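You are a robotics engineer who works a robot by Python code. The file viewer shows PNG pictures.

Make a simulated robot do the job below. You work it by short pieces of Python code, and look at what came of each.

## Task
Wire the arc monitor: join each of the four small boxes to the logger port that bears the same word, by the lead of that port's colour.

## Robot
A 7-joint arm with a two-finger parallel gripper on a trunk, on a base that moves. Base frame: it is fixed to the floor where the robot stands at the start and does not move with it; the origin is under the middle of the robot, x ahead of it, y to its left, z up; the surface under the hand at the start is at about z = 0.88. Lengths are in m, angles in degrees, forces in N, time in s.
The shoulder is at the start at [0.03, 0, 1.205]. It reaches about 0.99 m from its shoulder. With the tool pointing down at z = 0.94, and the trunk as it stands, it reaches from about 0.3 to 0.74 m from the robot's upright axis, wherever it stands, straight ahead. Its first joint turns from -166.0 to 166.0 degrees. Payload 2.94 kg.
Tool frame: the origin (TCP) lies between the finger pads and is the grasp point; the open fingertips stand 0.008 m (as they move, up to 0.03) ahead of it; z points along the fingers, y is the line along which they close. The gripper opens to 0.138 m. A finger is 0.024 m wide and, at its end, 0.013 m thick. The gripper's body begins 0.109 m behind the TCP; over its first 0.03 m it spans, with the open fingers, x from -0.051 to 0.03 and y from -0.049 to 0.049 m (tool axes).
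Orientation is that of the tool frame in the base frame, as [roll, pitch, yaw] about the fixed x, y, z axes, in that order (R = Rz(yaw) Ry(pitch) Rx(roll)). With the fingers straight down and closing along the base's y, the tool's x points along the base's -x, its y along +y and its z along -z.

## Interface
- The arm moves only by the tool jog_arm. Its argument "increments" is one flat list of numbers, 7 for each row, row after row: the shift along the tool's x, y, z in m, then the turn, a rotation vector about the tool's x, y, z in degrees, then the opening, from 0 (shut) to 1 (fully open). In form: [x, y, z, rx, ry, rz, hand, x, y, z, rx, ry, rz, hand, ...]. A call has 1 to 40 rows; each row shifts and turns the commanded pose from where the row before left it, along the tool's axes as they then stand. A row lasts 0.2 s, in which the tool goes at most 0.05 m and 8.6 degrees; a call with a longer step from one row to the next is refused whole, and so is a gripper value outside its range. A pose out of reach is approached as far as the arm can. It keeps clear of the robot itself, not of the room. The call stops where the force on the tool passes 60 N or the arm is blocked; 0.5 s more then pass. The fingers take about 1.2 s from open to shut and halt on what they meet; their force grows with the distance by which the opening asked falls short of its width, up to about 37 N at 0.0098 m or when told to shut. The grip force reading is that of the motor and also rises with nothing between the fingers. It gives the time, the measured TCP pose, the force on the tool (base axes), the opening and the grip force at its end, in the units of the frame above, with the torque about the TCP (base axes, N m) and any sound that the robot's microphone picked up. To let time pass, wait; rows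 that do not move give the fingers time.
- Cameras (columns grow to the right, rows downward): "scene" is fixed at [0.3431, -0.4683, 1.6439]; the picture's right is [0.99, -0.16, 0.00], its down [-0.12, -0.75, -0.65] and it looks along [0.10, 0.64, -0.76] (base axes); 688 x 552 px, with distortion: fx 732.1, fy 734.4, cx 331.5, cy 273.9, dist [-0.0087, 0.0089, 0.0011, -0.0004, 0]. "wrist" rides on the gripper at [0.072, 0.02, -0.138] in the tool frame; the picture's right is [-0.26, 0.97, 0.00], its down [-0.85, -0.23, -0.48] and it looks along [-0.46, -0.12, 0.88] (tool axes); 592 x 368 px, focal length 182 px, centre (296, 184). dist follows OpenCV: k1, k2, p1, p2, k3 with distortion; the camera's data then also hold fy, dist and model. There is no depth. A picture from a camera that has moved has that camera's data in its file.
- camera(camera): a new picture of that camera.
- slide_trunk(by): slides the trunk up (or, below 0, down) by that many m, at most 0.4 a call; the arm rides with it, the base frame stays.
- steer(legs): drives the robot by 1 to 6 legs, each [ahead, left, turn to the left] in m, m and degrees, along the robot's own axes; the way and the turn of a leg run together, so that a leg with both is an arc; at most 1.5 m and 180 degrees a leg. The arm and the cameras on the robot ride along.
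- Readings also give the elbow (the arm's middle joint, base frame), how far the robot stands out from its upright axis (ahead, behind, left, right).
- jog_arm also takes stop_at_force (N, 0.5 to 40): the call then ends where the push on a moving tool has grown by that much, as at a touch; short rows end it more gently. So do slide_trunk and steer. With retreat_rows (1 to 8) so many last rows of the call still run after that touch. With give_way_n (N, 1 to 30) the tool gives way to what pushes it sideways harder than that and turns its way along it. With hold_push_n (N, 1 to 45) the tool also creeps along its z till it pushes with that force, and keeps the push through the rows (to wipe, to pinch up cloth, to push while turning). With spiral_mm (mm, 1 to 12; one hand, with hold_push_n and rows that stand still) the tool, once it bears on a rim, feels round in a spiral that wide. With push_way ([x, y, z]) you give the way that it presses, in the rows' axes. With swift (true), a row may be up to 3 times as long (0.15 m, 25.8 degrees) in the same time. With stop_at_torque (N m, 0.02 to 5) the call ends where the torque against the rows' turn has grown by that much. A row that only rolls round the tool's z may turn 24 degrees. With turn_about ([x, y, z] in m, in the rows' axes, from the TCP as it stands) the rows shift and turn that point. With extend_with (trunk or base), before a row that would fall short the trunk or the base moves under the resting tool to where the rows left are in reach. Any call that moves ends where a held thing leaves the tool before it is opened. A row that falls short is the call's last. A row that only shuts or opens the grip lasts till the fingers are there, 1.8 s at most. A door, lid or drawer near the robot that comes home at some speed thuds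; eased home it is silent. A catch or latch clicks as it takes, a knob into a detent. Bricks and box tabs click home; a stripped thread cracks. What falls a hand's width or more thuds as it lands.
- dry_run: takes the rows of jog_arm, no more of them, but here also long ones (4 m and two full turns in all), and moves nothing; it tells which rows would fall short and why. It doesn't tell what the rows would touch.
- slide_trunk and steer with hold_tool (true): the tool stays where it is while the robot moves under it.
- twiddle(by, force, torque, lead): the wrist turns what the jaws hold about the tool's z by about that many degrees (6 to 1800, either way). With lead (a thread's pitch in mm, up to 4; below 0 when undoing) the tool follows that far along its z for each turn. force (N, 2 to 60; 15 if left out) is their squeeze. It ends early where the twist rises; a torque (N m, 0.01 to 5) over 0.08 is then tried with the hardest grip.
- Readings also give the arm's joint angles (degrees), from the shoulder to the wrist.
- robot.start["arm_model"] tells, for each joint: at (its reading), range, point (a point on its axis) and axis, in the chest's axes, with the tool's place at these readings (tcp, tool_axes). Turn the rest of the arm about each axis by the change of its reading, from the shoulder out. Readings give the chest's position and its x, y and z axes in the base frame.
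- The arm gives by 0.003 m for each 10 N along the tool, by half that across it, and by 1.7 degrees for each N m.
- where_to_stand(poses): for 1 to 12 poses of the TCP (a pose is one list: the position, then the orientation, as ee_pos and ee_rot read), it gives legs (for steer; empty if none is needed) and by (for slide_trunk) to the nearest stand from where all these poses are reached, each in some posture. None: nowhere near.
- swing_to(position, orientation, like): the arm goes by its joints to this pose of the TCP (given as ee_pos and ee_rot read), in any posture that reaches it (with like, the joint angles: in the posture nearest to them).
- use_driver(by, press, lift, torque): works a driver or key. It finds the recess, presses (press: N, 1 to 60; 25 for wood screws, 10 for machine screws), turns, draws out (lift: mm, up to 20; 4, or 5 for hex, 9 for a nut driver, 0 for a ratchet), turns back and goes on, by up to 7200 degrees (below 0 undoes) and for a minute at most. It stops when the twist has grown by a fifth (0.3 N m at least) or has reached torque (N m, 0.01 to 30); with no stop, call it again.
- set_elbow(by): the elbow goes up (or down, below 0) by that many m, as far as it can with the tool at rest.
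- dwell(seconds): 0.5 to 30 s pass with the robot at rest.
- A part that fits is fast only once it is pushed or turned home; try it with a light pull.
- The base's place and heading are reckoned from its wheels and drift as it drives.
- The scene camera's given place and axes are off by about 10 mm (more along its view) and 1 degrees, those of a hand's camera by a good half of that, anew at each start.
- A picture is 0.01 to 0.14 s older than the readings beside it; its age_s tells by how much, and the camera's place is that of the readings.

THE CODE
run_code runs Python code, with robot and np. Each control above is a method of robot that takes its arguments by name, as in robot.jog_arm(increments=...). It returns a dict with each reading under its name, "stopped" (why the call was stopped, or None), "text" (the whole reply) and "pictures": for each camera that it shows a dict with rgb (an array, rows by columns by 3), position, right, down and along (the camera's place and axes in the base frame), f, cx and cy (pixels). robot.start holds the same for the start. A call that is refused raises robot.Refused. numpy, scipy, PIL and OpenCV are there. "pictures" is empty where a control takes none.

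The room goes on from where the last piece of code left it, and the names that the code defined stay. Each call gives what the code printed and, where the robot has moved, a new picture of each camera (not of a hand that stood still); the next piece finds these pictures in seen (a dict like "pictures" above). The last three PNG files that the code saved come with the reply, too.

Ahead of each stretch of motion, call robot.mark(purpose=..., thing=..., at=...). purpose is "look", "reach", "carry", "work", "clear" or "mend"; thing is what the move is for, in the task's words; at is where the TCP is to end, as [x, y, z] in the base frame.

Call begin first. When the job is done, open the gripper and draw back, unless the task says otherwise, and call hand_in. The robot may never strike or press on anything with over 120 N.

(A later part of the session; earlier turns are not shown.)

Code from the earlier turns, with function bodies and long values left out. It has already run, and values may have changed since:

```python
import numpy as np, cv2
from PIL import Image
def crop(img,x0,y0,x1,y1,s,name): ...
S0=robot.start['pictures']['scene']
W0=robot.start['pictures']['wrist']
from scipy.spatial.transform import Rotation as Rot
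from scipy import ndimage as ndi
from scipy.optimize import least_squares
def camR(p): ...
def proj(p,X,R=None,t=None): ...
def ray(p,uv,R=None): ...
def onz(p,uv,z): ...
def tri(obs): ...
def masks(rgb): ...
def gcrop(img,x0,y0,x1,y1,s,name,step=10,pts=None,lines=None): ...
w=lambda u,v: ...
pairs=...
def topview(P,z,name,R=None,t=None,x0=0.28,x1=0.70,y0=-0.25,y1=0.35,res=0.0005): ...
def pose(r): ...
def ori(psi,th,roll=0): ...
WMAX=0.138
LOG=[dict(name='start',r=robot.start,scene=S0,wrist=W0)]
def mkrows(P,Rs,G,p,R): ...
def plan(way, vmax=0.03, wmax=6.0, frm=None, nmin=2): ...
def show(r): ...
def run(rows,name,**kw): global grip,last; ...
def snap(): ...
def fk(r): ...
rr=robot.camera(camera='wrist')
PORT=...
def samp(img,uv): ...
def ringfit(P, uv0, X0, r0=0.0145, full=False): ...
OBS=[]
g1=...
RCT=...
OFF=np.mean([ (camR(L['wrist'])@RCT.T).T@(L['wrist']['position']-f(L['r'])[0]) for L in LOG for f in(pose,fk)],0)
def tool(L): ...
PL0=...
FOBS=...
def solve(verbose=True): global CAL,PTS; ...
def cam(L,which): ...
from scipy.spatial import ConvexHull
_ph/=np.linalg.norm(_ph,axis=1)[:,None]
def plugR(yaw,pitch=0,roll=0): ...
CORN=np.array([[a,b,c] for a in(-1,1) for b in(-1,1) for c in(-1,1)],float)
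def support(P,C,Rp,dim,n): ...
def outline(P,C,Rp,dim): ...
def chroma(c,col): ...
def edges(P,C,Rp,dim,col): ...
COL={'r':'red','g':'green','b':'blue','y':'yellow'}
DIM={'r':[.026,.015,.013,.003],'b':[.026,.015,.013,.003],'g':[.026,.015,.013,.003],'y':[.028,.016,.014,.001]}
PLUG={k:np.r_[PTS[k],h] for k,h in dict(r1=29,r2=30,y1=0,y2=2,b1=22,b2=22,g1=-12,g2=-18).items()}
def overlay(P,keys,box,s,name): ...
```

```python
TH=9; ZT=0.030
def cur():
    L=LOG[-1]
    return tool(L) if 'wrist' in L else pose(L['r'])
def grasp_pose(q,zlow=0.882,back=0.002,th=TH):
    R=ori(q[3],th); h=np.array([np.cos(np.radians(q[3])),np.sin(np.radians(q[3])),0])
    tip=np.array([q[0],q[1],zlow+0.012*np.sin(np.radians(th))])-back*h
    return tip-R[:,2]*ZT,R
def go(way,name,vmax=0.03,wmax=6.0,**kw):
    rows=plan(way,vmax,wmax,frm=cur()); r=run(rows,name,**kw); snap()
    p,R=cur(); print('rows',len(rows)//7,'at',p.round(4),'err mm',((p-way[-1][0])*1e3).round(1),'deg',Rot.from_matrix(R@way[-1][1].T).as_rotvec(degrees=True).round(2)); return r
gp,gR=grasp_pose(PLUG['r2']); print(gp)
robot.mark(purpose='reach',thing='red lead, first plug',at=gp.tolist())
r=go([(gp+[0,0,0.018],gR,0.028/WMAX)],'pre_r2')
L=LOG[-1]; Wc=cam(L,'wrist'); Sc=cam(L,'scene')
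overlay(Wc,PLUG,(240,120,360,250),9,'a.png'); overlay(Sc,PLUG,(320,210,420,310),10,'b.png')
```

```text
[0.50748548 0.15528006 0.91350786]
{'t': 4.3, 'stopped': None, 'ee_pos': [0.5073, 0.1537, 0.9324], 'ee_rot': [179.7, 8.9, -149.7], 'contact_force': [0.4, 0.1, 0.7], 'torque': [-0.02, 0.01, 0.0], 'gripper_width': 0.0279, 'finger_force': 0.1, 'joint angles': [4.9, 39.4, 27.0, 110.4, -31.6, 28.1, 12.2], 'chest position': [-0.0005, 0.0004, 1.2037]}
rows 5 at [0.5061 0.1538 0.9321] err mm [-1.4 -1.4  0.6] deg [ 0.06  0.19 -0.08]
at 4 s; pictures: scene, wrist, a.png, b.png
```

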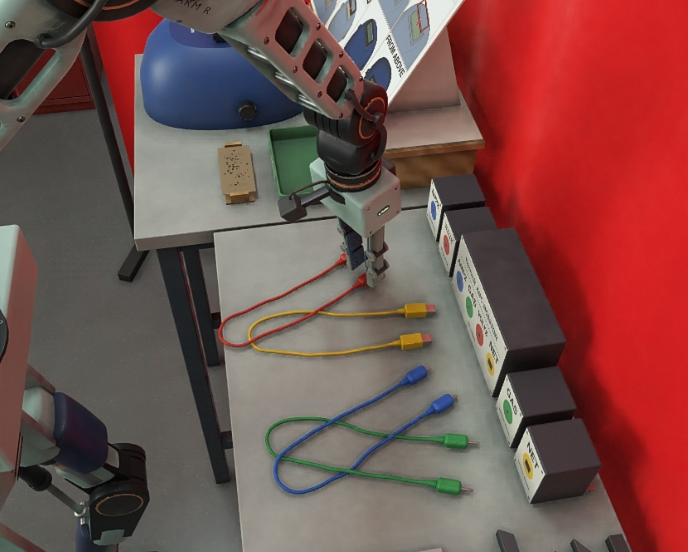

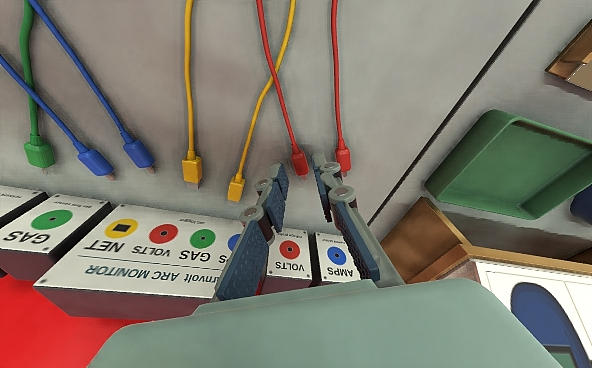

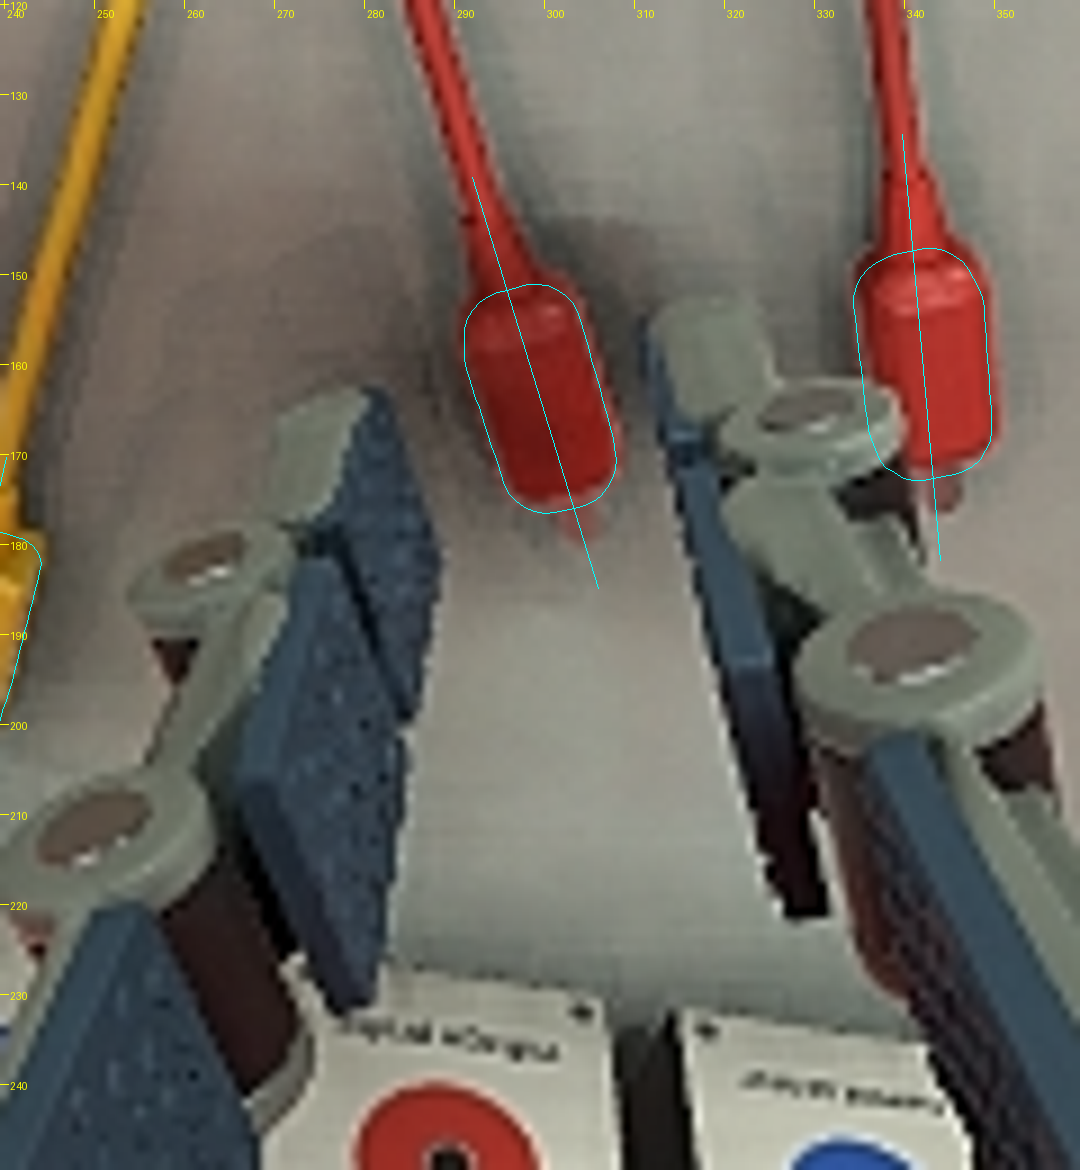

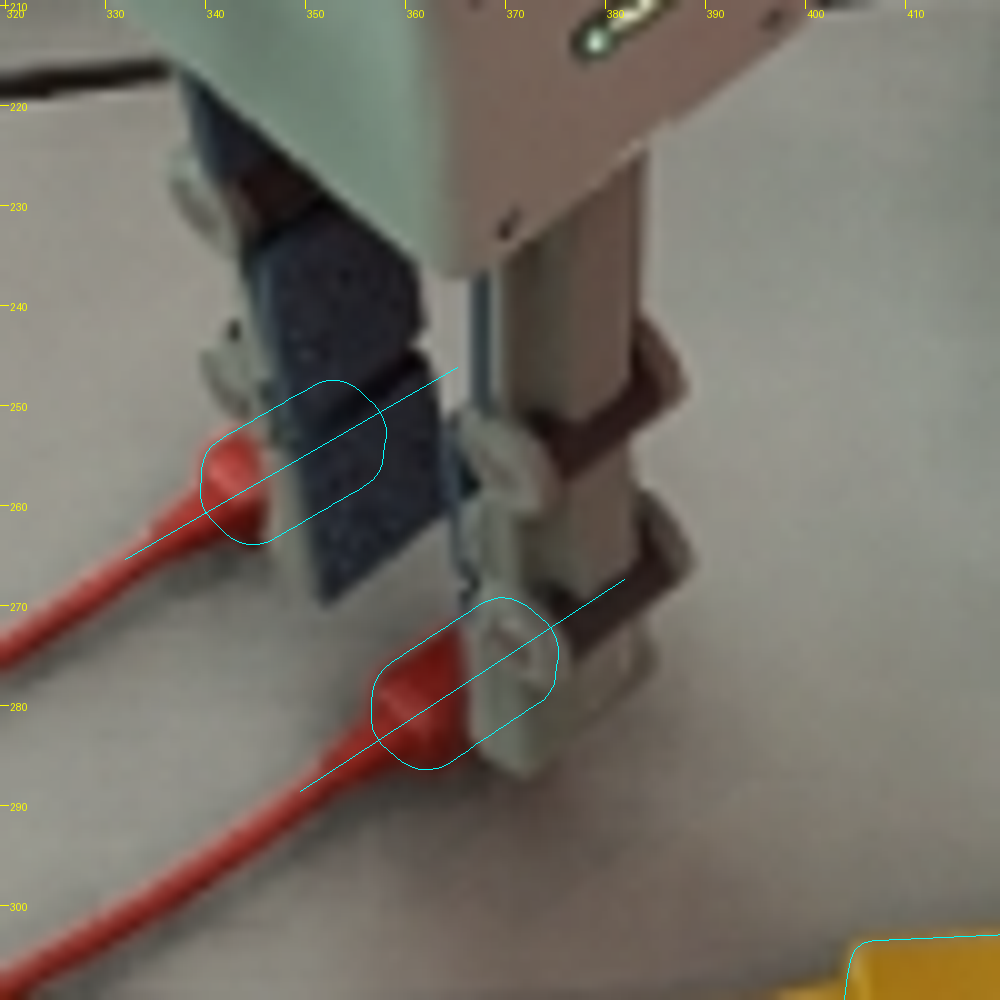

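```python
def addports(i,keys=None,which='wrist'):
    L=LOG[i]; P=cam(L,which); out=[]
    for k in (keys or PORT):
        uv=proj(P,PTS[k])[0]
        if not(12<uv[0]<580 and 12<uv[1]<356): continue
        o=ringfit(P,uv,PTS[k])
        if o is None or o[2]<45 or abs(o[1]-0.0135)>0.0007 or o[3]>0.0004: continue
        OBS.append((i,which,k,o[0],0.15 if o[2]>60 else 0.3)); out.append((k,(o[0]-uv).round(2).tolist(),o[2]))
    print(out)
def plugcentre(P,k,q=None):
    q=PLUG[k] if q is None else q; C=q[:3].copy(); Rp=plugR(*q[3:]); B=np.array([P['right'],P['down']])
    for it in range(3):
        E,N=edges(P,C,Rp,DIM[k[0]],COL[k[0]])
        if len(E)<35: return None
        s=least_squares(lambda x:support(P,C+x[:2]@B,Rp,DIM[k[0]],N)+x[2]-np.sum(E*N,1),[0,0,0],x_scale=[.001,.001,1],loss='soft_l1',f_scale=.3); C=C+s.x[:2]@B
    return proj(P,C)[0]
OBS=[o for o in OBS if o[2] not in PLUG]
for k in PLUG:
    for i,cm in((0,'scene'),(0,'wrist'),(1,'wrist'),(2,'wrist')):
        if (k,i,cm) in(('g2',0,'wrist'),('r1',1,'wrist'),('r1',2,'wrist'),('g2',2,'wrist')): continue
        uv=plugcentre(cam(LOG[i],cm),k)
        if uv is not None: OBS.append((i,cm,k,uv,0.3))
addports(2)
FOBS+=[(2,'wrist','h1',1,(329.5,165),.4),(2,'wrist','h1',-1,(262.2,181.2),.4),(2,'wrist','h2',1,(340.8,191),.4),(2,'wrist','h2',-1,(249.8,211.4),.4),(2,'wrist','tipA',-1,(282,162.7),.7),(2,'wrist','tipB',-1,(288.8,182),.7),(2,'wrist','tipA',1,(310.5,154.7),.7),(2,'scene','tipA',1,(352.3,270.2),.7),(2,'scene','h1',-1,(370.7,274.6),.8)]
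solve()
for L in LOG: print(tool(L)[0].round(4),pose(L['r'])[0],fk(L['r'])[0].round(4))
```

```text
[('bAMPS', [-0.09, -0.77], 69), ('bVOLTS', [-0.17, -0.93], 62), ('lGAS', [-0.18, -1.2], 72), ('lVOLTS', [-0.33, -1.29], 71), ('lNET', [-0.3, -1.33], 72), ('bGAS', [-0.36, -1.49], 72)]
cost 18.5 n 118
wr [0.85 0.08 0.22] [0.07 0.09 0.09]
sr [-0.27 -0.68 -0.56] [0.16 0.28 0.12]
wt [ 0.8 -0.1 -1.3] [0.4 0.3 1.1]
st [ 4.3 -2.3 14. ] [4.  2.6 3.9]
fg [11.6 12.4 14.1 12.3 15.1 35.2 75.3] [0.2 0.4 0.2 0.4 0.2 0.7 0.7]
df 0.3 1.9
tip {0: np.float64(7.4), 1: np.float64(29.6), 2: np.float64(29.1)} {0: np.float64(1.0), 1: np.float64(1.1), 2: np.float64(1.1)}
dv {0: ([0.03, -0.03, 0.01], [0.2, 0.1, -0.0]), 1: ([-0.02, 0.04, -0.04], [-0.7, -0.3, -0.2]), 2: ([-0.01, -0.01, 0.03], [0.3, 0.1, 0.2])}
b1 [542.1  -4.4 886.8] [0.7 0.6 1.3]
b2 [563.4 -49.  887.3] [0.8 0.8 1.3]
bAMPS [626.1 242.6 917.2] [0.8 0.6 1.2]
bGAS [627.  -87.8 917.2] [0.9 0.9 1.2]
bNET [ 627.2 -155.6  917.1] [1.  1.1 1.3]
bVOLTS [626.4 174.8 917.2] [0.8 0.5 1.2]
g1 [566.  -99.  886.6] [0.8 0.9 1.3]
g2 [ 542.9 -150.9  886.3] [0.9 1.  1.3]
lAMPS [626.6 109.1 917.1] [0.8 0.6 1.2]
lGAS [626.6  65.3 917.2] [0.8 0.5 1.2]
lNET [626.8 -22.3 917.2] [0.9 0.7 1.2]
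lVOLTS [626.7  21.5 917.2] [0.8 0.6 1.2]
r1 [496.5 202.2 886.7] [0.8 1.  1.8]
r2 [512.2 158.4 886.7] [0.7 0.5 1.5]
y1 [565.5  93.5 886.6] [0.8 0.5 1.3]
y2 [548.   46.  886.6] [0.7 0.5 1.3]
[(0, 'wrist', 'h2-1', [-0.7, 0.1]), (2, 'wrist', 'tipA1', [-0.8, 0.5])]
[0.3774 0.1509 1.2381] [0.3787 0.1517 1.2384] [0.3775 0.1513 1.2384]
[0.4779 0.1497 0.9973] [0.4772 0.1483 0.9971] [0.478  0.1493 0.9964]
[0.5061 0.1538 0.9321] [0.5073 0.1537 0.9324] [0.5077 0.155  0.9322]
at 4 s; pictures: none, as the robot has not moved
```

```python
def tool(L):
    Rc=camR(L['wrist'])@RCT.T; pe,Re=pose(L['r']); pf,Rf=fk(L['r'])
    R=Rot.from_matrix([Rc,Re,Rf]).mean().as_matrix()
    return (L['wrist']['position']-R@OFF+pe+pf)/3,R
solve()
def cur():
    L=LOG[-1]; i=len(LOG)-1; p,R=tool(L)
    dv=L.get('dv',CAL['dv'].get(i))
    if dv is not None: p=p+dv[3:]; R=Rot.from_rotvec(dv[:3]).as_matrix()@R
    return p,R
for i,L in enumerate(LOG): print((tool(L)[0]+CAL['dv'][i][3:]).round(4))
for k in PLUG: PLUG[k][:3]=PTS[k]
gp,gR=grasp_pose(PLUG['r2'],zlow=0.8815); print(gp)
r=go([(gp,gR,0.024/WMAX)],'down_r2',vmax=0.005,stop_at_force=4)
print(r['text'])
```

```text
cost 14.1 n 118
wr [0.89 0.06 0.24] [0.08 0.09 0.09]
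sr [-0.29 -0.69 -0.57] [0.16 0.27 0.12]
wt [ 0.7  0.  -0.5] [0.4 0.3 1.1]
st [ 4.7 -3.1 14.6] [4.  2.6 3.9]
fg [11.6 12.3 14.1 12.2 15.2 35.  75.1] [0.2 0.4 0.2 0.4 0.2 0.7 0.7]
df 0.8 2.0
tip {0: np.float64(8.0), 1: np.float64(30.1), 2: np.float64(29.7)} {0: np.float64(0.9), 1: np.float64(1.0), 2: np.float64(1.0)}
dv {0: ([0.02, -0.01, -0.0], [0.1, 0.1, -0.0]), 1: ([0.01, 0.0, 0.01], [-0.1, 0.3, 0.0]), 2: ([-0.03, 0.0, 0.0], [-0.0, -0.3, -0.0])}
b1 [543.2  -4.6 885.7] [0.7 0.6 1.2]
b2 [564.5 -49.3 886.2] [0.8 0.8 1.2]
bAMPS [627.2 242.8 916.2] [0.8 0.6 1.2]
bGAS [628.1 -88.1 916.1] [0.9 0.9 1.2]
bNET [ 628.3 -156.   916. ] [1.  1.1 1.2]
bVOLTS [627.5 174.9 916.1] [0.8 0.5 1.2]
g1 [567.1 -99.3 885.4] [0.8 0.9 1.2]
g2 [ 543.9 -151.3  885.1] [0.8 1.1 1.3]
lAMPS [627.7 109.1 916. ] [0.8 0.6 1.2]
lGAS [627.8  65.2 916.1] [0.8 0.5 1.2]
lNET [627.9 -22.5 916.1] [0.9 0.7 1.2]
lVOLTS [627.8  21.4 916.2] [0.8 0.6 1.2]
r1 [497.4 202.3 885.6] [0.7 1.  1.7]
r2 [513.2 158.5 885.6] [0.7 0.5 1.4]
y1 [566.5  93.5 885.5] [0.7 0.5 1.3]
y2 [549.   46.  885.5] [0.7 0.5 1.3]
[(0, 'wrist', 'h2-1', [-0.6, 0.1]), (2, 'wrist', 'tipA1', [-0.8, 0.5])]
[0.378  0.1514 1.2383]
[0.4776 0.1493 0.9969]
[0.507  0.1539 0.9322]
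[0.50741282 0.15507771 0.91300786]
{'t': 5.8, 'stopped': None, 'ee_pos': [0.5084, 0.1555, 0.9125], 'ee_rot': [179.7, 8.9, -149.7], 'contact_force': [-0.3, 1.0, -0.8], 'torque': [-0.02, -0.01, -0.01], 'gripper_width': 0.0247, 'finger_force': 0.1, 'joint angles': [3.0, 41.8, 24.8, 110.1, -32.9, 25.8, 13.6], 'chest position': [-0.0003, 0.0005, 1.2037]}
rows 6 at [0.5073 0.1563 0.9117] err mm [-0.1  1.2 -1.3] deg [ 0.13  0.25 -0.05]
t: 5.8
ee_pos: [0.5084, 0.1555, 0.9125]
ee_rot: [179.7, 8.9, -149.7]
contact_force: [-0.3, 1.0, -0.8]
torque: [-0.02, -0.01, -0.01]
gripper_width: 0.0247
finger_force: 0.1
joint angles: [3.0, 41.8, 24.8, 110.1, -32.9, 25.8, 13.6]
elbow: [0.2915, 0.0011, 1.4535]
joints allow a turn about the tool's z of: [240.0, -210.0]
trunk travel left (down, up): [-0.425, 0.029]
robot x, y, heading: [0.0038, 0.0014, 0.2]
stands out: [0.544, 0.283, 0.283, 0.283]
chest position: [-0.0003, 0.0005, 1.2037]
chest axes: [[1.0, 0.0, -0.0001], [0.0, 1.0, 0.0], [0.0001, 0.0, 1.0]]
at 6 s; pictures: scene, wrist
```

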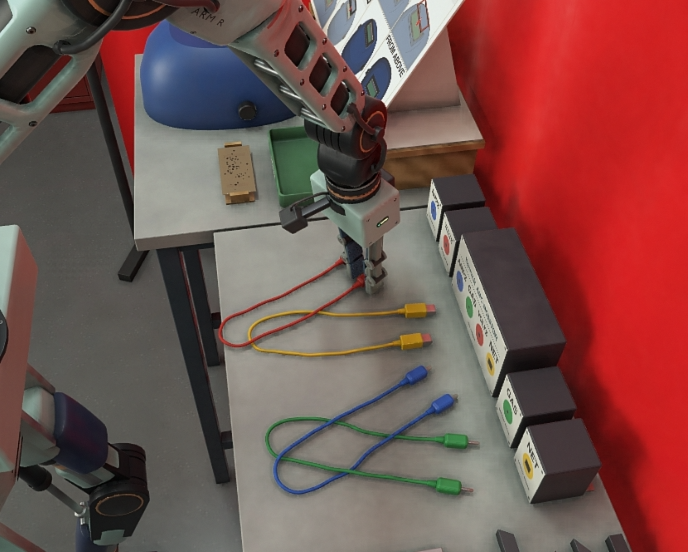

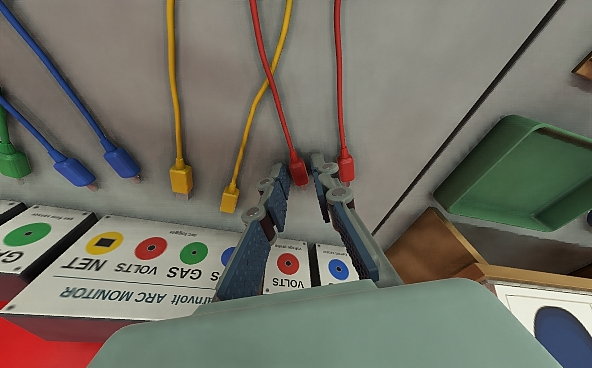

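```python
addports(3)
for k in('r2','y1','y2','b1','b2'):
    uv=plugcentre(cam(LOG[3],'wrist'),k)
    if uv is not None: OBS.append((3,'wrist',k,uv,0.3))
solve(False); print(CAL['dv'][3]*1e3,cur()[0], PTS['r2'],PTS['bVOLTS'])
robot.mark(purpose='reach',thing='red lead, first plug',at=cur()[0].tolist())
r=run([0,0,0,0,0,0,0.0],'grip_r2'); snap(); print(cur())
L=LOG[-1]
for k in PLUG: PLUG[k][:3]=PTS[k]
overlay(cam(L,'wrist'),['r2'],(260,130,350,230),11,'a.png'); overlay(cam(L,'scene'),['r2'],(335,240,405,310),12,'b.png')
```

```text
[('bAMPS', [0.1, -0.3], 59), ('bVOLTS', [0.14, -0.43], 60), ('lGAS', [0.3, -0.59], 72), ('lVOLTS', [0.37, -0.69], 72), ('lNET', [0.47, -0.69], 72), ('bGAS', [0.67, -0.88], 72)]
[-0.54023743 -0.07080792  0.34681147  0.19323452 -0.11968434  0.26065801] [0.50746078 0.15614271 0.91200635] [0.51305973 0.15856021 0.88537259] [0.62748785 0.17499631 0.9158846 ]
{'t': 6.6, 'stopped': None, 'ee_pos': [0.5084, 0.1555, 0.9125], 'ee_rot': [179.7, 8.9, -149.7], 'contact_force': [1.0, -0.2, 0.0], 'torque': [0.02, 0.01, 0.0], 'gripper_width': 0.0154, 'finger_force': 36.6, 'joint angles': [3.0, 41.8, 24.8, 110.0, -33.0, 25.8, 13.6], 'chest position': [-0.0004, 0.0005, 1.2037]}
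(array([0.50762561, 0.15626486, 0.91190846]), array([[-0.85242542, -0.50609185,  0.13130861],
       [-0.49953107,  0.86247157,  0.08131113],
       [-0.15440085,  0.00371895, -0.98800129]]))
at 7 s; pictures: scene, wrist, a.png, b.png
```

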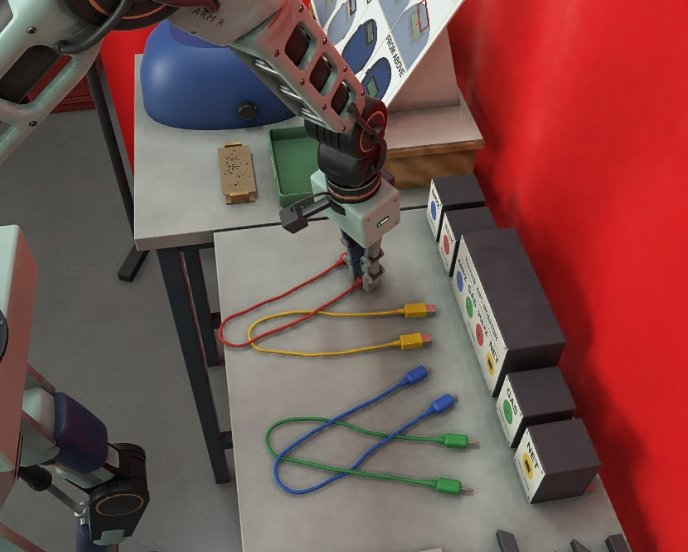

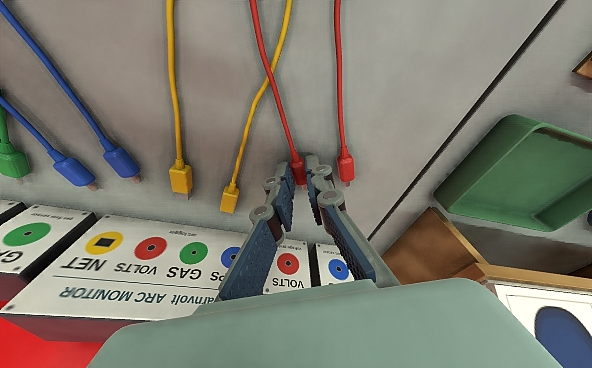

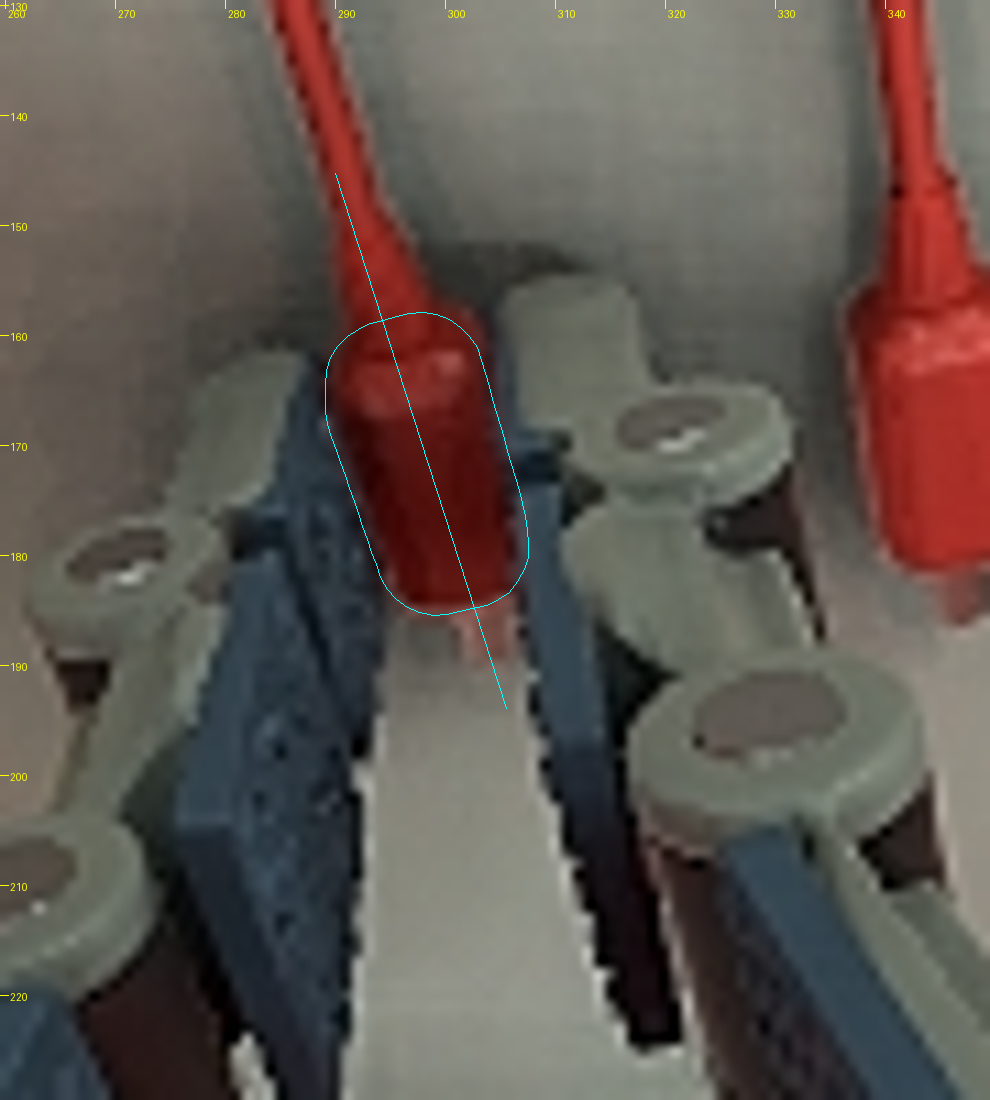

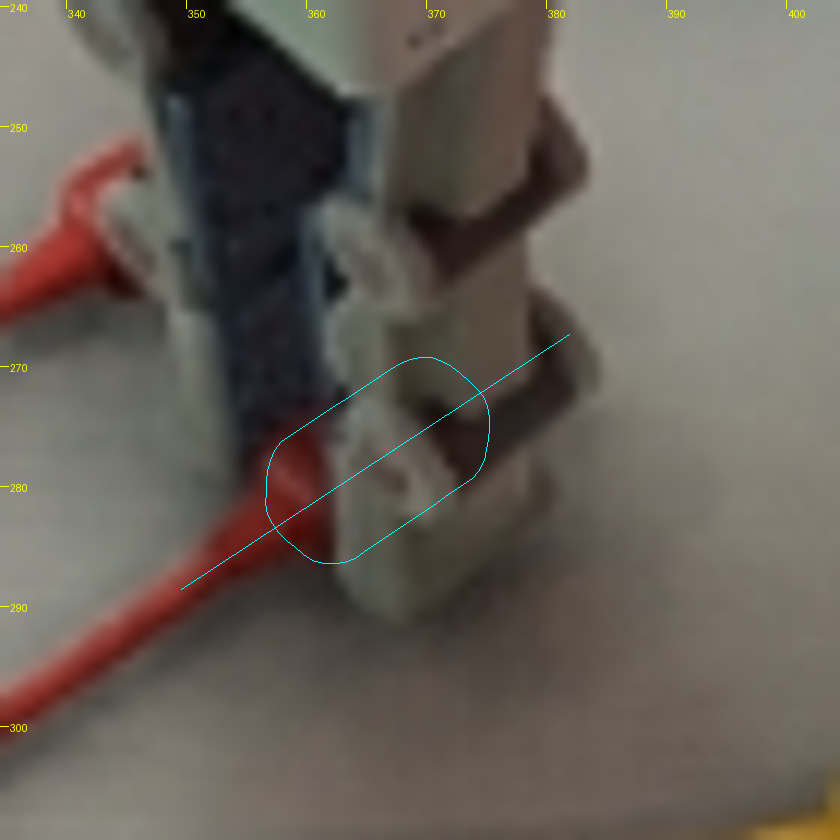

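```python
def applyrows(p,R,rows):
    for r_ in np.reshape(rows,(-1,7)):
        p=p+R@r_[:3]; R=R@Rot.from_rotvec(r_[3:6],degrees=True).as_matrix()
    return p,R
CMD=cur()
def loc(i=-1,keys=None,verbose=True):
    # fix the tool's pose of one stop on the port rings seen by the wrist camera
    L=LOG[i]; P=cam(L,'wrist'); D=[]
    for k in (keys or PORT):
        uv=proj(P,PTS[k])[0]
        if not(14<uv[0]<578 and 12<uv[1]<356): continue
        o=ringfit(P,uv,PTS[k])
        if o is None or o[2]<40 or abs(o[1]-0.0135)>0.0006 or o[3]>0.0003: continue
        D.append((k,o[0],0.15 if o[2]>58 else 0.3))
    p,Q=tool(L); Rc=camR(P)
    def f(x):
        dR=Rot.from_rotvec(x[:3]).as_matrix(); t=p+x[3:]+dR@(P['position']-p)
        return np.r_[np.ravel([(proj(P,PTS[k],dR@Rc,t)[0]-uv)/s for k,uv,s in D]),x[:3]/np.radians(.07),x[3:]/.0004]
    s=least_squares(f,np.zeros(6),x_scale=.001,loss='soft_l1',f_scale=2); L['dv']=s.x; L['D']=D
    if verbose: print('loc',[d[0] for d in D],np.degrees(s.x[:3]).round(2),(s.x[3:]*1e3).round(1),'res',s.fun[:-6].round(1))
_cam=cam
def camd(L):
    P=_cam(L,'wrist'); dv=L.get('dv',np.zeros(6)); p,Q=tool(L); dR=Rot.from_rotvec(dv[:3]).as_matrix(); R=dR@camR(P)
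    P.update(position=p+dv[3:]+dR@(P['position']-p),right=R[:,0],down=R[:,1],along=R[:,2]); return P
def go(way,name,vmax=0.03,wmax=6.0,tail=0,**kw):
    global CMD
    rows=plan(way,vmax,wmax,frm=CMD)+[0.,0,0,0,0,0,float(way[-1][2])]*tail; r=run(rows,name,**kw); snap(); loc()
    CMD=applyrows(*CMD,rows) if not r['stopped'] else cur()
    p,R=cur(); print('rows',len(rows)//7,'at',p.round(4),'err mm',((p-way[-1][0])*1e3).round(1),'deg',Rot.from_matrix(R@way[-1][1].T).as_rotvec(degrees=True).round(2)); return r
def inhand(k):
    p,R=cur(); c=R.T@(PLUG[k][:3]-p); print('in hand',c.round(4)); c[1]=0
    a=R.T@np.array([R[0,0],R[1,0],0])*-1; a[1]=0; a/=np.linalg.norm(a); return c,a
HC,HA=inhand('r2'); print(HA)
PP=np.array([PTS[k] for k in PORT]); FY=-np.degrees(np.arctan(np.polyfit(PP[:,1],PP[:,0],1)[0])); print('face yaw',FY)
def toolfor(C,psi,pitch=0):
    th=np.degrees(np.arctan2(HA[2],-HA[0])); R=ori(psi,th+pitch); return np.array(C)-R@HC,R
PIN={'r':.009,'b':.009,'g':.014,'y':.012}; HL=0.0135
def pre(port,ty,gap=0.005): return PTS[port]-[gap+PIN[ty]+HL,0,0]
e=toolfor(pre('bVOLTS','r'),FY); m=toolfor(PLUG['r2'][:3]+[.012,.005,.022],26)
robot.mark(purpose='carry',thing='red lead, first plug, to the VOLTS box',at=e[0].tolist())
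r=go([m+(0,),e+(0,)],'pre_bVOLTS',vmax=0.018)
def heldview(ty,port=None):
    L=LOG[-1]; p,R=cur(); C=p+R@HC; a=R@HA; Wd=camd(L); Sd=cam(L,'scene')
    q=np.r_[C,np.degrees(np.arctan2(a[1],a[0])),np.degrees(np.arcsin(a[2]))]; print('held',q.round(4), 'tip',(C+a*(HL+PIN[ty])).round(4), None if port is None else PTS[port].round(4))
    for P,nm,h,s in((Wd,'a.png',45,12),(Sd,'b.png',35,14)):
        u,v=proj(P,C+a*.015)[0].astype(int); o=outline(P,C,plugR(*q[3:]),DIM[ty])[0]
        pts=proj(P,[C+a*(HL+PIN[ty]),C-a*(HL+.012)]+([PTS[port]] if port else []))
        gcrop(P['rgb'],u-h,v-h,u+h,v+h,s,nm,lines=[np.r_[o,o[:1]]],pts=pts)
heldview('r','bVOLTS')
```

```text
in hand [-0.0017 -0.0009  0.0271]
[-0.98800846  0.          0.15439978]
face yaw 0.14528460609943217
{'t': 8.9, 'stopped': None, 'ee_pos': [0.595, 0.1748, 0.9416], 'ee_rot': [-180.0, 9.3, -179.8], 'contact_force': [-0.4, 0.0, -0.3], 'torque': [0.02, 0.0, 0.0], 'gripper_width': 0.0154, 'finger_force': 36.9, 'joint angles': [-7.0, 46.1, 16.5, 90.3, -24.2, 38.2, 35.7], 'chest position': [-0.0004, 0.0005, 1.2037]}
loc ['bAMPS', 'lGAS', 'lVOLTS', 'lNET', 'bGAS'] [-0.    0.   -0.06] [-0.6 -0.3  0.3] res [ 0.5 -0.1 -0.1  0.4 -0.2 -0.3 -0.9  0.3  0.3 -0.4]
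rows 9 at [0.594  0.174  0.9425] err mm [-0.1 -0.9  0.1] deg [-0.05 -0.41  0.02]
held [0.6001 0.174  0.916  0.1664 0.4119] tip [0.6226 0.1741 0.9162] [0.6275 0.175  0.9159]
at 9 s; pictures: scene, wrist, a.png, b.png
```

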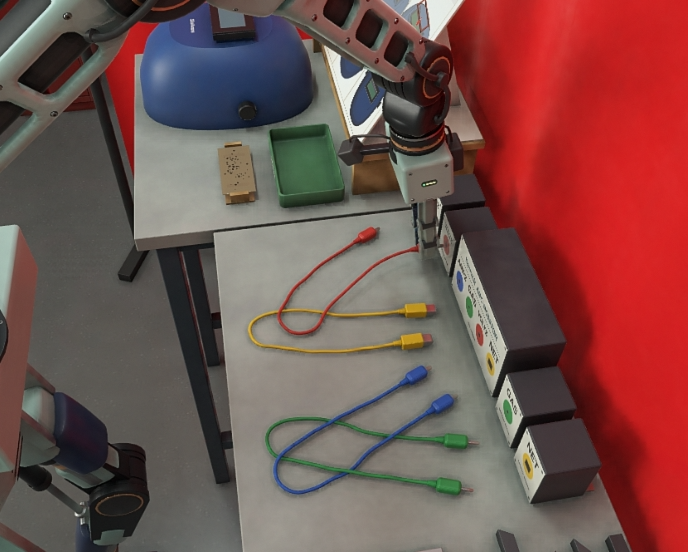

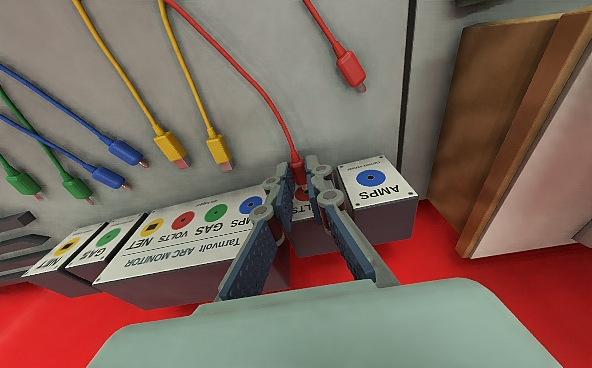

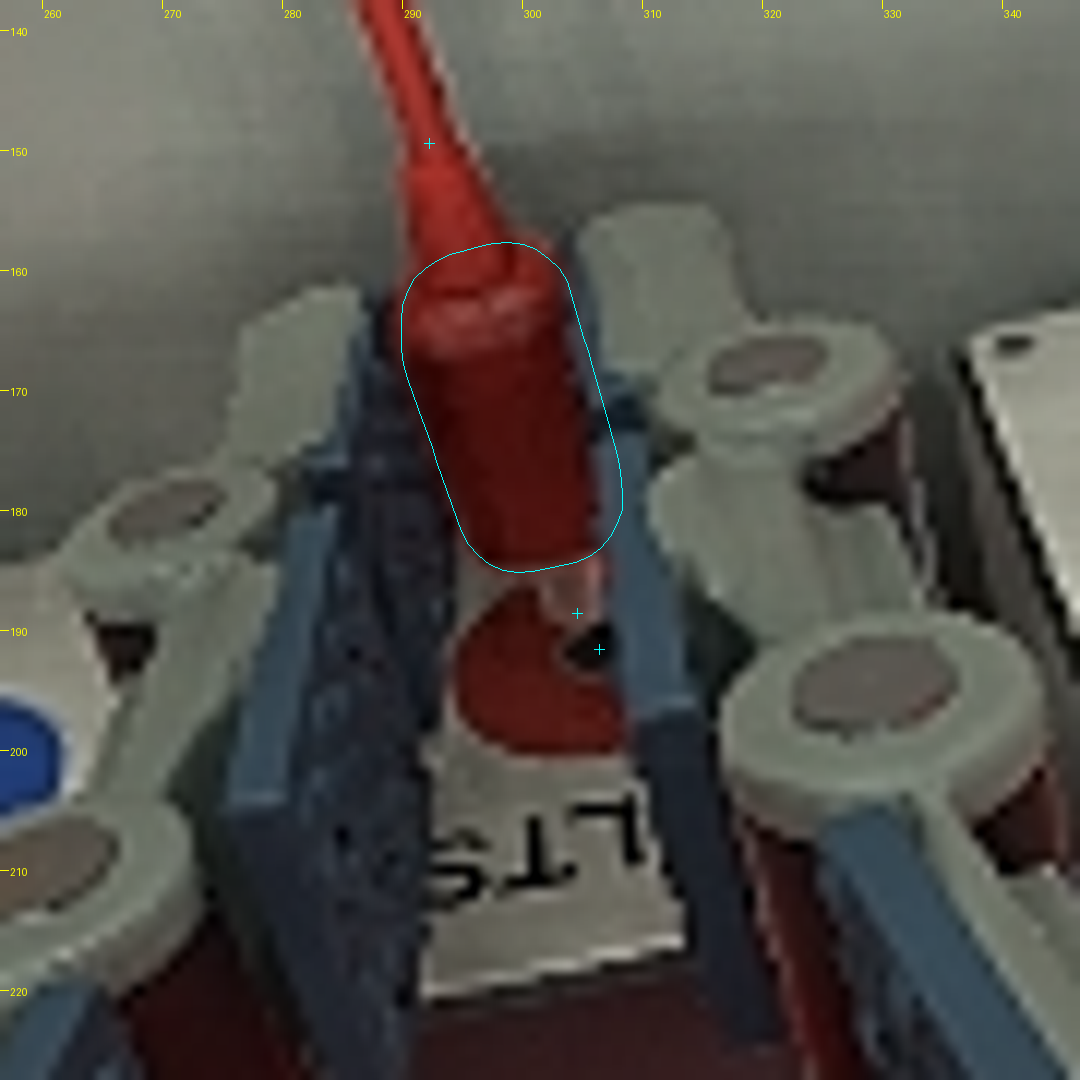

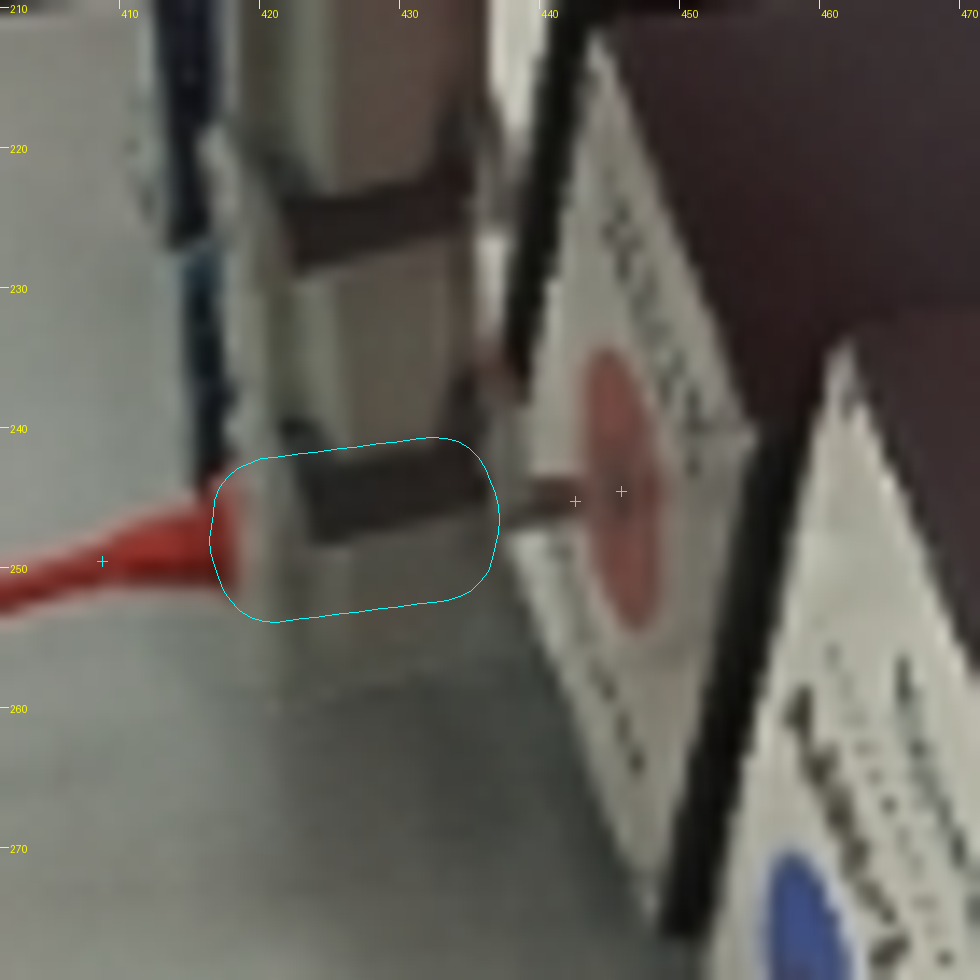

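```python
def tipnow(ty):
    p,R=cur(); return p+R@(HC+HA*(HL+PIN[ty]))
def insert(port,ty,force=12,extra=0.004,adj=(0,0,0),step=0.002):
    global CMD
    d=PTS[port]+adj-tipnow(ty); p,R=CMD; print('to port mm',(d*1e3).round(1))
    a=max(d[0]-0.002,0.001); Ps=[p+[a/2,d[1]*.7,d[2]*.7],p+[a,d[1],d[2]]]
    tot=d[0]+PIN[ty]+extra; n=int(np.ceil((tot-a)/step))
    Ps+=[p+[a+(tot-a)*(j+1)/n,d[1],d[2]] for j in range(n)]
    rows=mkrows(Ps,[R]*len(Ps),[0]*len(Ps),p,R)
    robot.mark(purpose='work',thing='push the plug into the '+port[1:]+' port',at=(cur()[0]+d+[PIN[ty],0,0]).tolist())
    r=run(rows,'ins_'+port,stop_at_force=force); snap(); loc(); print([l for l in r['text'].split('\n') if not l.startswith(('t:','ee_','joint','chest','trunk','robot','stands','elbow'))])
    CMD=applyrows(*CMD,rows) if not r['stopped'] else cur()
    print('tip rel port mm',((tipnow(ty)-PTS[port])*1e3).round(1)); return r
r=insert('bVOLTS','r'); heldview('r','bVOLTS')
```

```text
to port mm [ 4.9  0.9 -0.3]
{'t': 11.4, 'stopped': "stopped in row 10: the force on the tool changed by as much as was asked; the commanded pose now lies on the row's line, as far along as the tool got", 'ee_pos': [0.6059, 0.1745, 0.9428], 'ee_rot': [-179.6, 8.6, -179.9], 'contact_force': [1.7, -0.8, -0.8], 'torque': [0.02, -0.05, 0.01], 'gripper_width': 0.0154, 'finger_force': 36.9, 'joint angles': [-7.1, 47.8, 16.6, 86.6, -23.6, 41.0, 34.7], 'chest position': [-0.0, 0.0005, 1.2037]}
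loc ['bAMPS', 'lAMPS', 'lGAS', 'lVOLTS', 'lNET', 'bGAS'] [0.04 0.   0.01] [-0.   0.2 -0.3] res [-0.1 -0.2  0.2 -0.1  0.2 -0.   0.   0.1 -0.4  0.1  0.4 -0.4]
['contact_force: [1.7, -0.8, -0.8]', 'torque: [0.02, -0.05, 0.01]', 'gripper_width: 0.0154', 'finger_force: 36.9', "stopped in row 10: the force on the tool changed by as much as was asked; the commanded pose now lies on the row's line, as far along as the tool got"]
tip rel port mm [6.1 0.1 0.3]
held [ 0.6111  0.1751  0.9163  0.0012 -0.3269] tip [0.6336 0.1751 0.9162] [0.6275 0.175  0.9159]
at 11 s; pictures: scene, wrist, a.png, b.png
```

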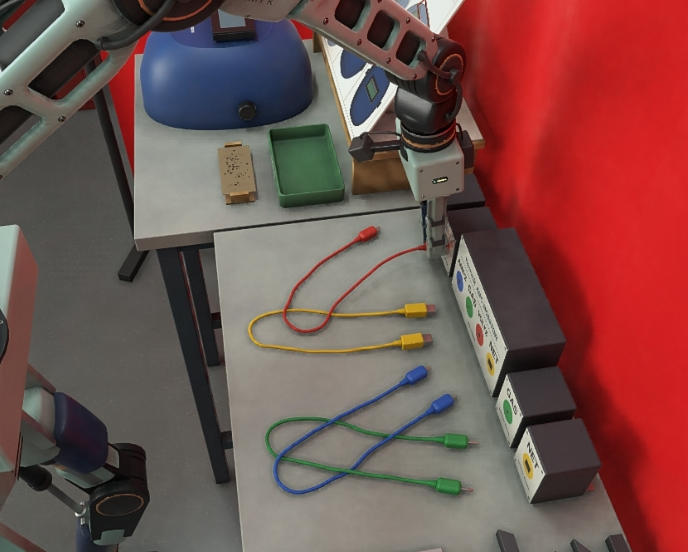

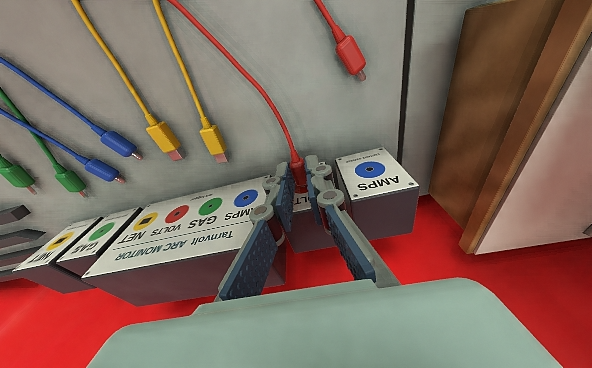

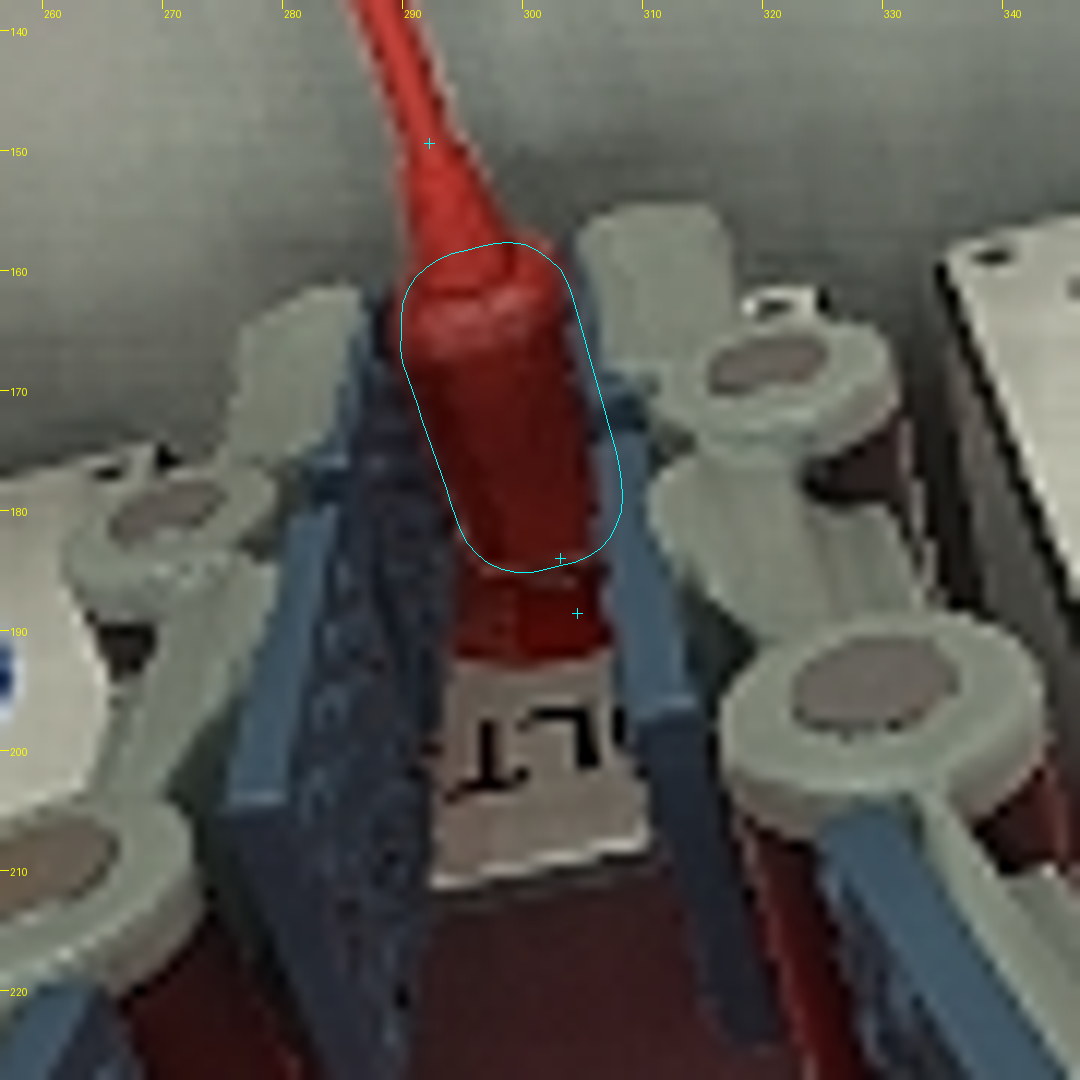

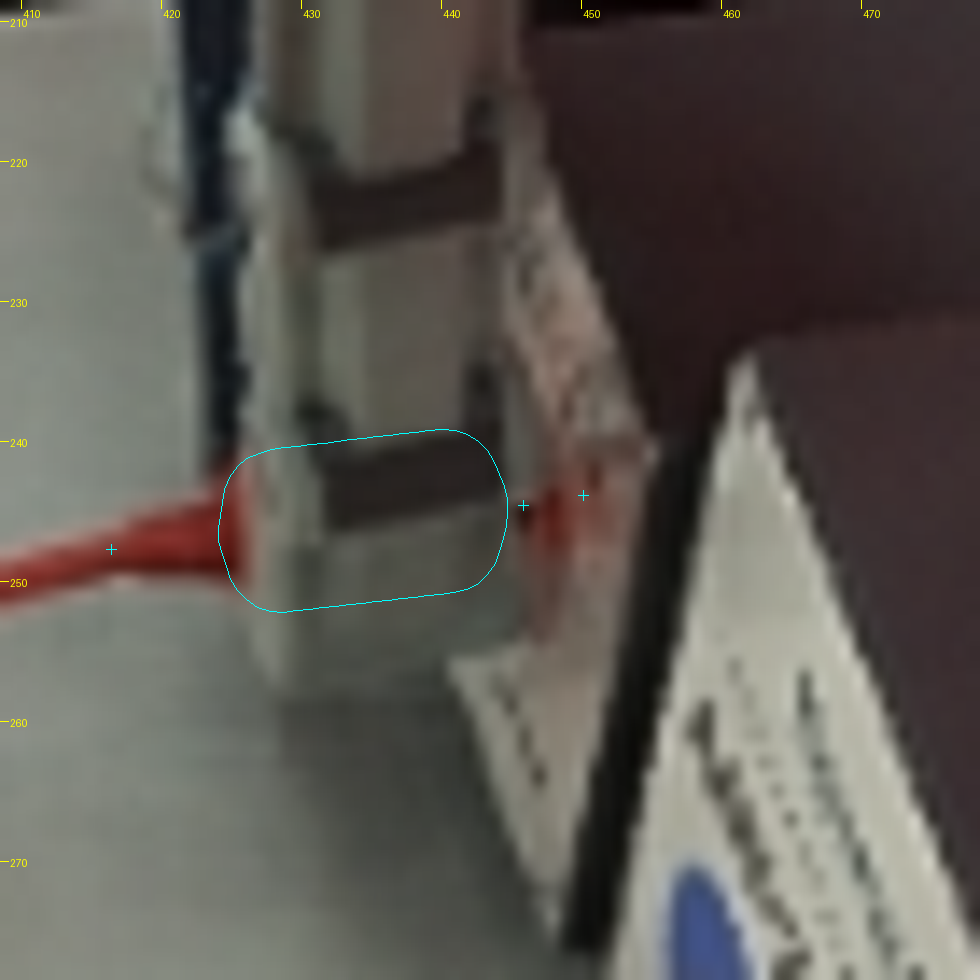

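```python
def push(dx,port,ty,n=4,tail=3,force=35,dy=0,dz=0):
    global CMD
    p,R=CMD; Ps=[p+np.array([dx,dy,dz])*(j+1)/n for j in range(n)]; Ps+=[Ps[-1]]*tail
    rows=mkrows(Ps,[R]*len(Ps),[0]*len(Ps),p,R)
    r=run(rows,'push_'+port,stop_at_force=force); snap(); loc(); print([l for l in r['text'].split('\n') if not l.startswith(('t:','ee_','joint','chest','trunk','robot','stands','elbow'))])
    CMD=applyrows(*CMD,rows) if not r['stopped'] else cur()
    print('tip rel port mm',((tipnow(ty)-PTS[port])*1e3).round(1)); return r
r=push(0.0055,'bVOLTS','r'); heldview('r','bVOLTS')
```

```text
{'t': 13.1, 'stopped': None, 'ee_pos': [0.6059, 0.1748, 0.9428], 'ee_rot': [-179.1, 8.6, -179.9], 'contact_force': [-7.6, -3.6, 2.6], 'torque': [-0.09, 0.11, -0.12], 'gripper_width': 0.0154, 'finger_force': 36.6, 'joint angles': [-7.5, 48.1, 16.3, 86.0, -23.7, 41.4, 35.0], 'chest position': [-0.0017, -0.0014, 1.2049]}
loc ['lAMPS', 'lGAS', 'lVOLTS', 'lNET', 'bGAS', 'bNET'] [0.07 0.   0.  ] [ 0.2  0.6 -0.4] res [ 0.3  0.1  0.4  0.2  0.1 -0.2 -0.   0.  -0.4 -0.1  0.6 -0.5]
['contact_force: [-7.6, -3.6, 2.6]', 'mean force: [-7.02, -3.42, 1.97]', 'torque: [-0.09, 0.11, -0.12]', 'gripper_width: 0.0154', 'finger_force: 36.6']
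tip rel port mm [ 6.3 -0.2 -0. ]
held [ 0.6113  0.1749  0.916  -0.1432 -0.3315] tip [0.6338 0.1748 0.9159] [0.6275 0.175  0.9159]
at 13 s; pictures: scene, wrist, a.png, b.png
```

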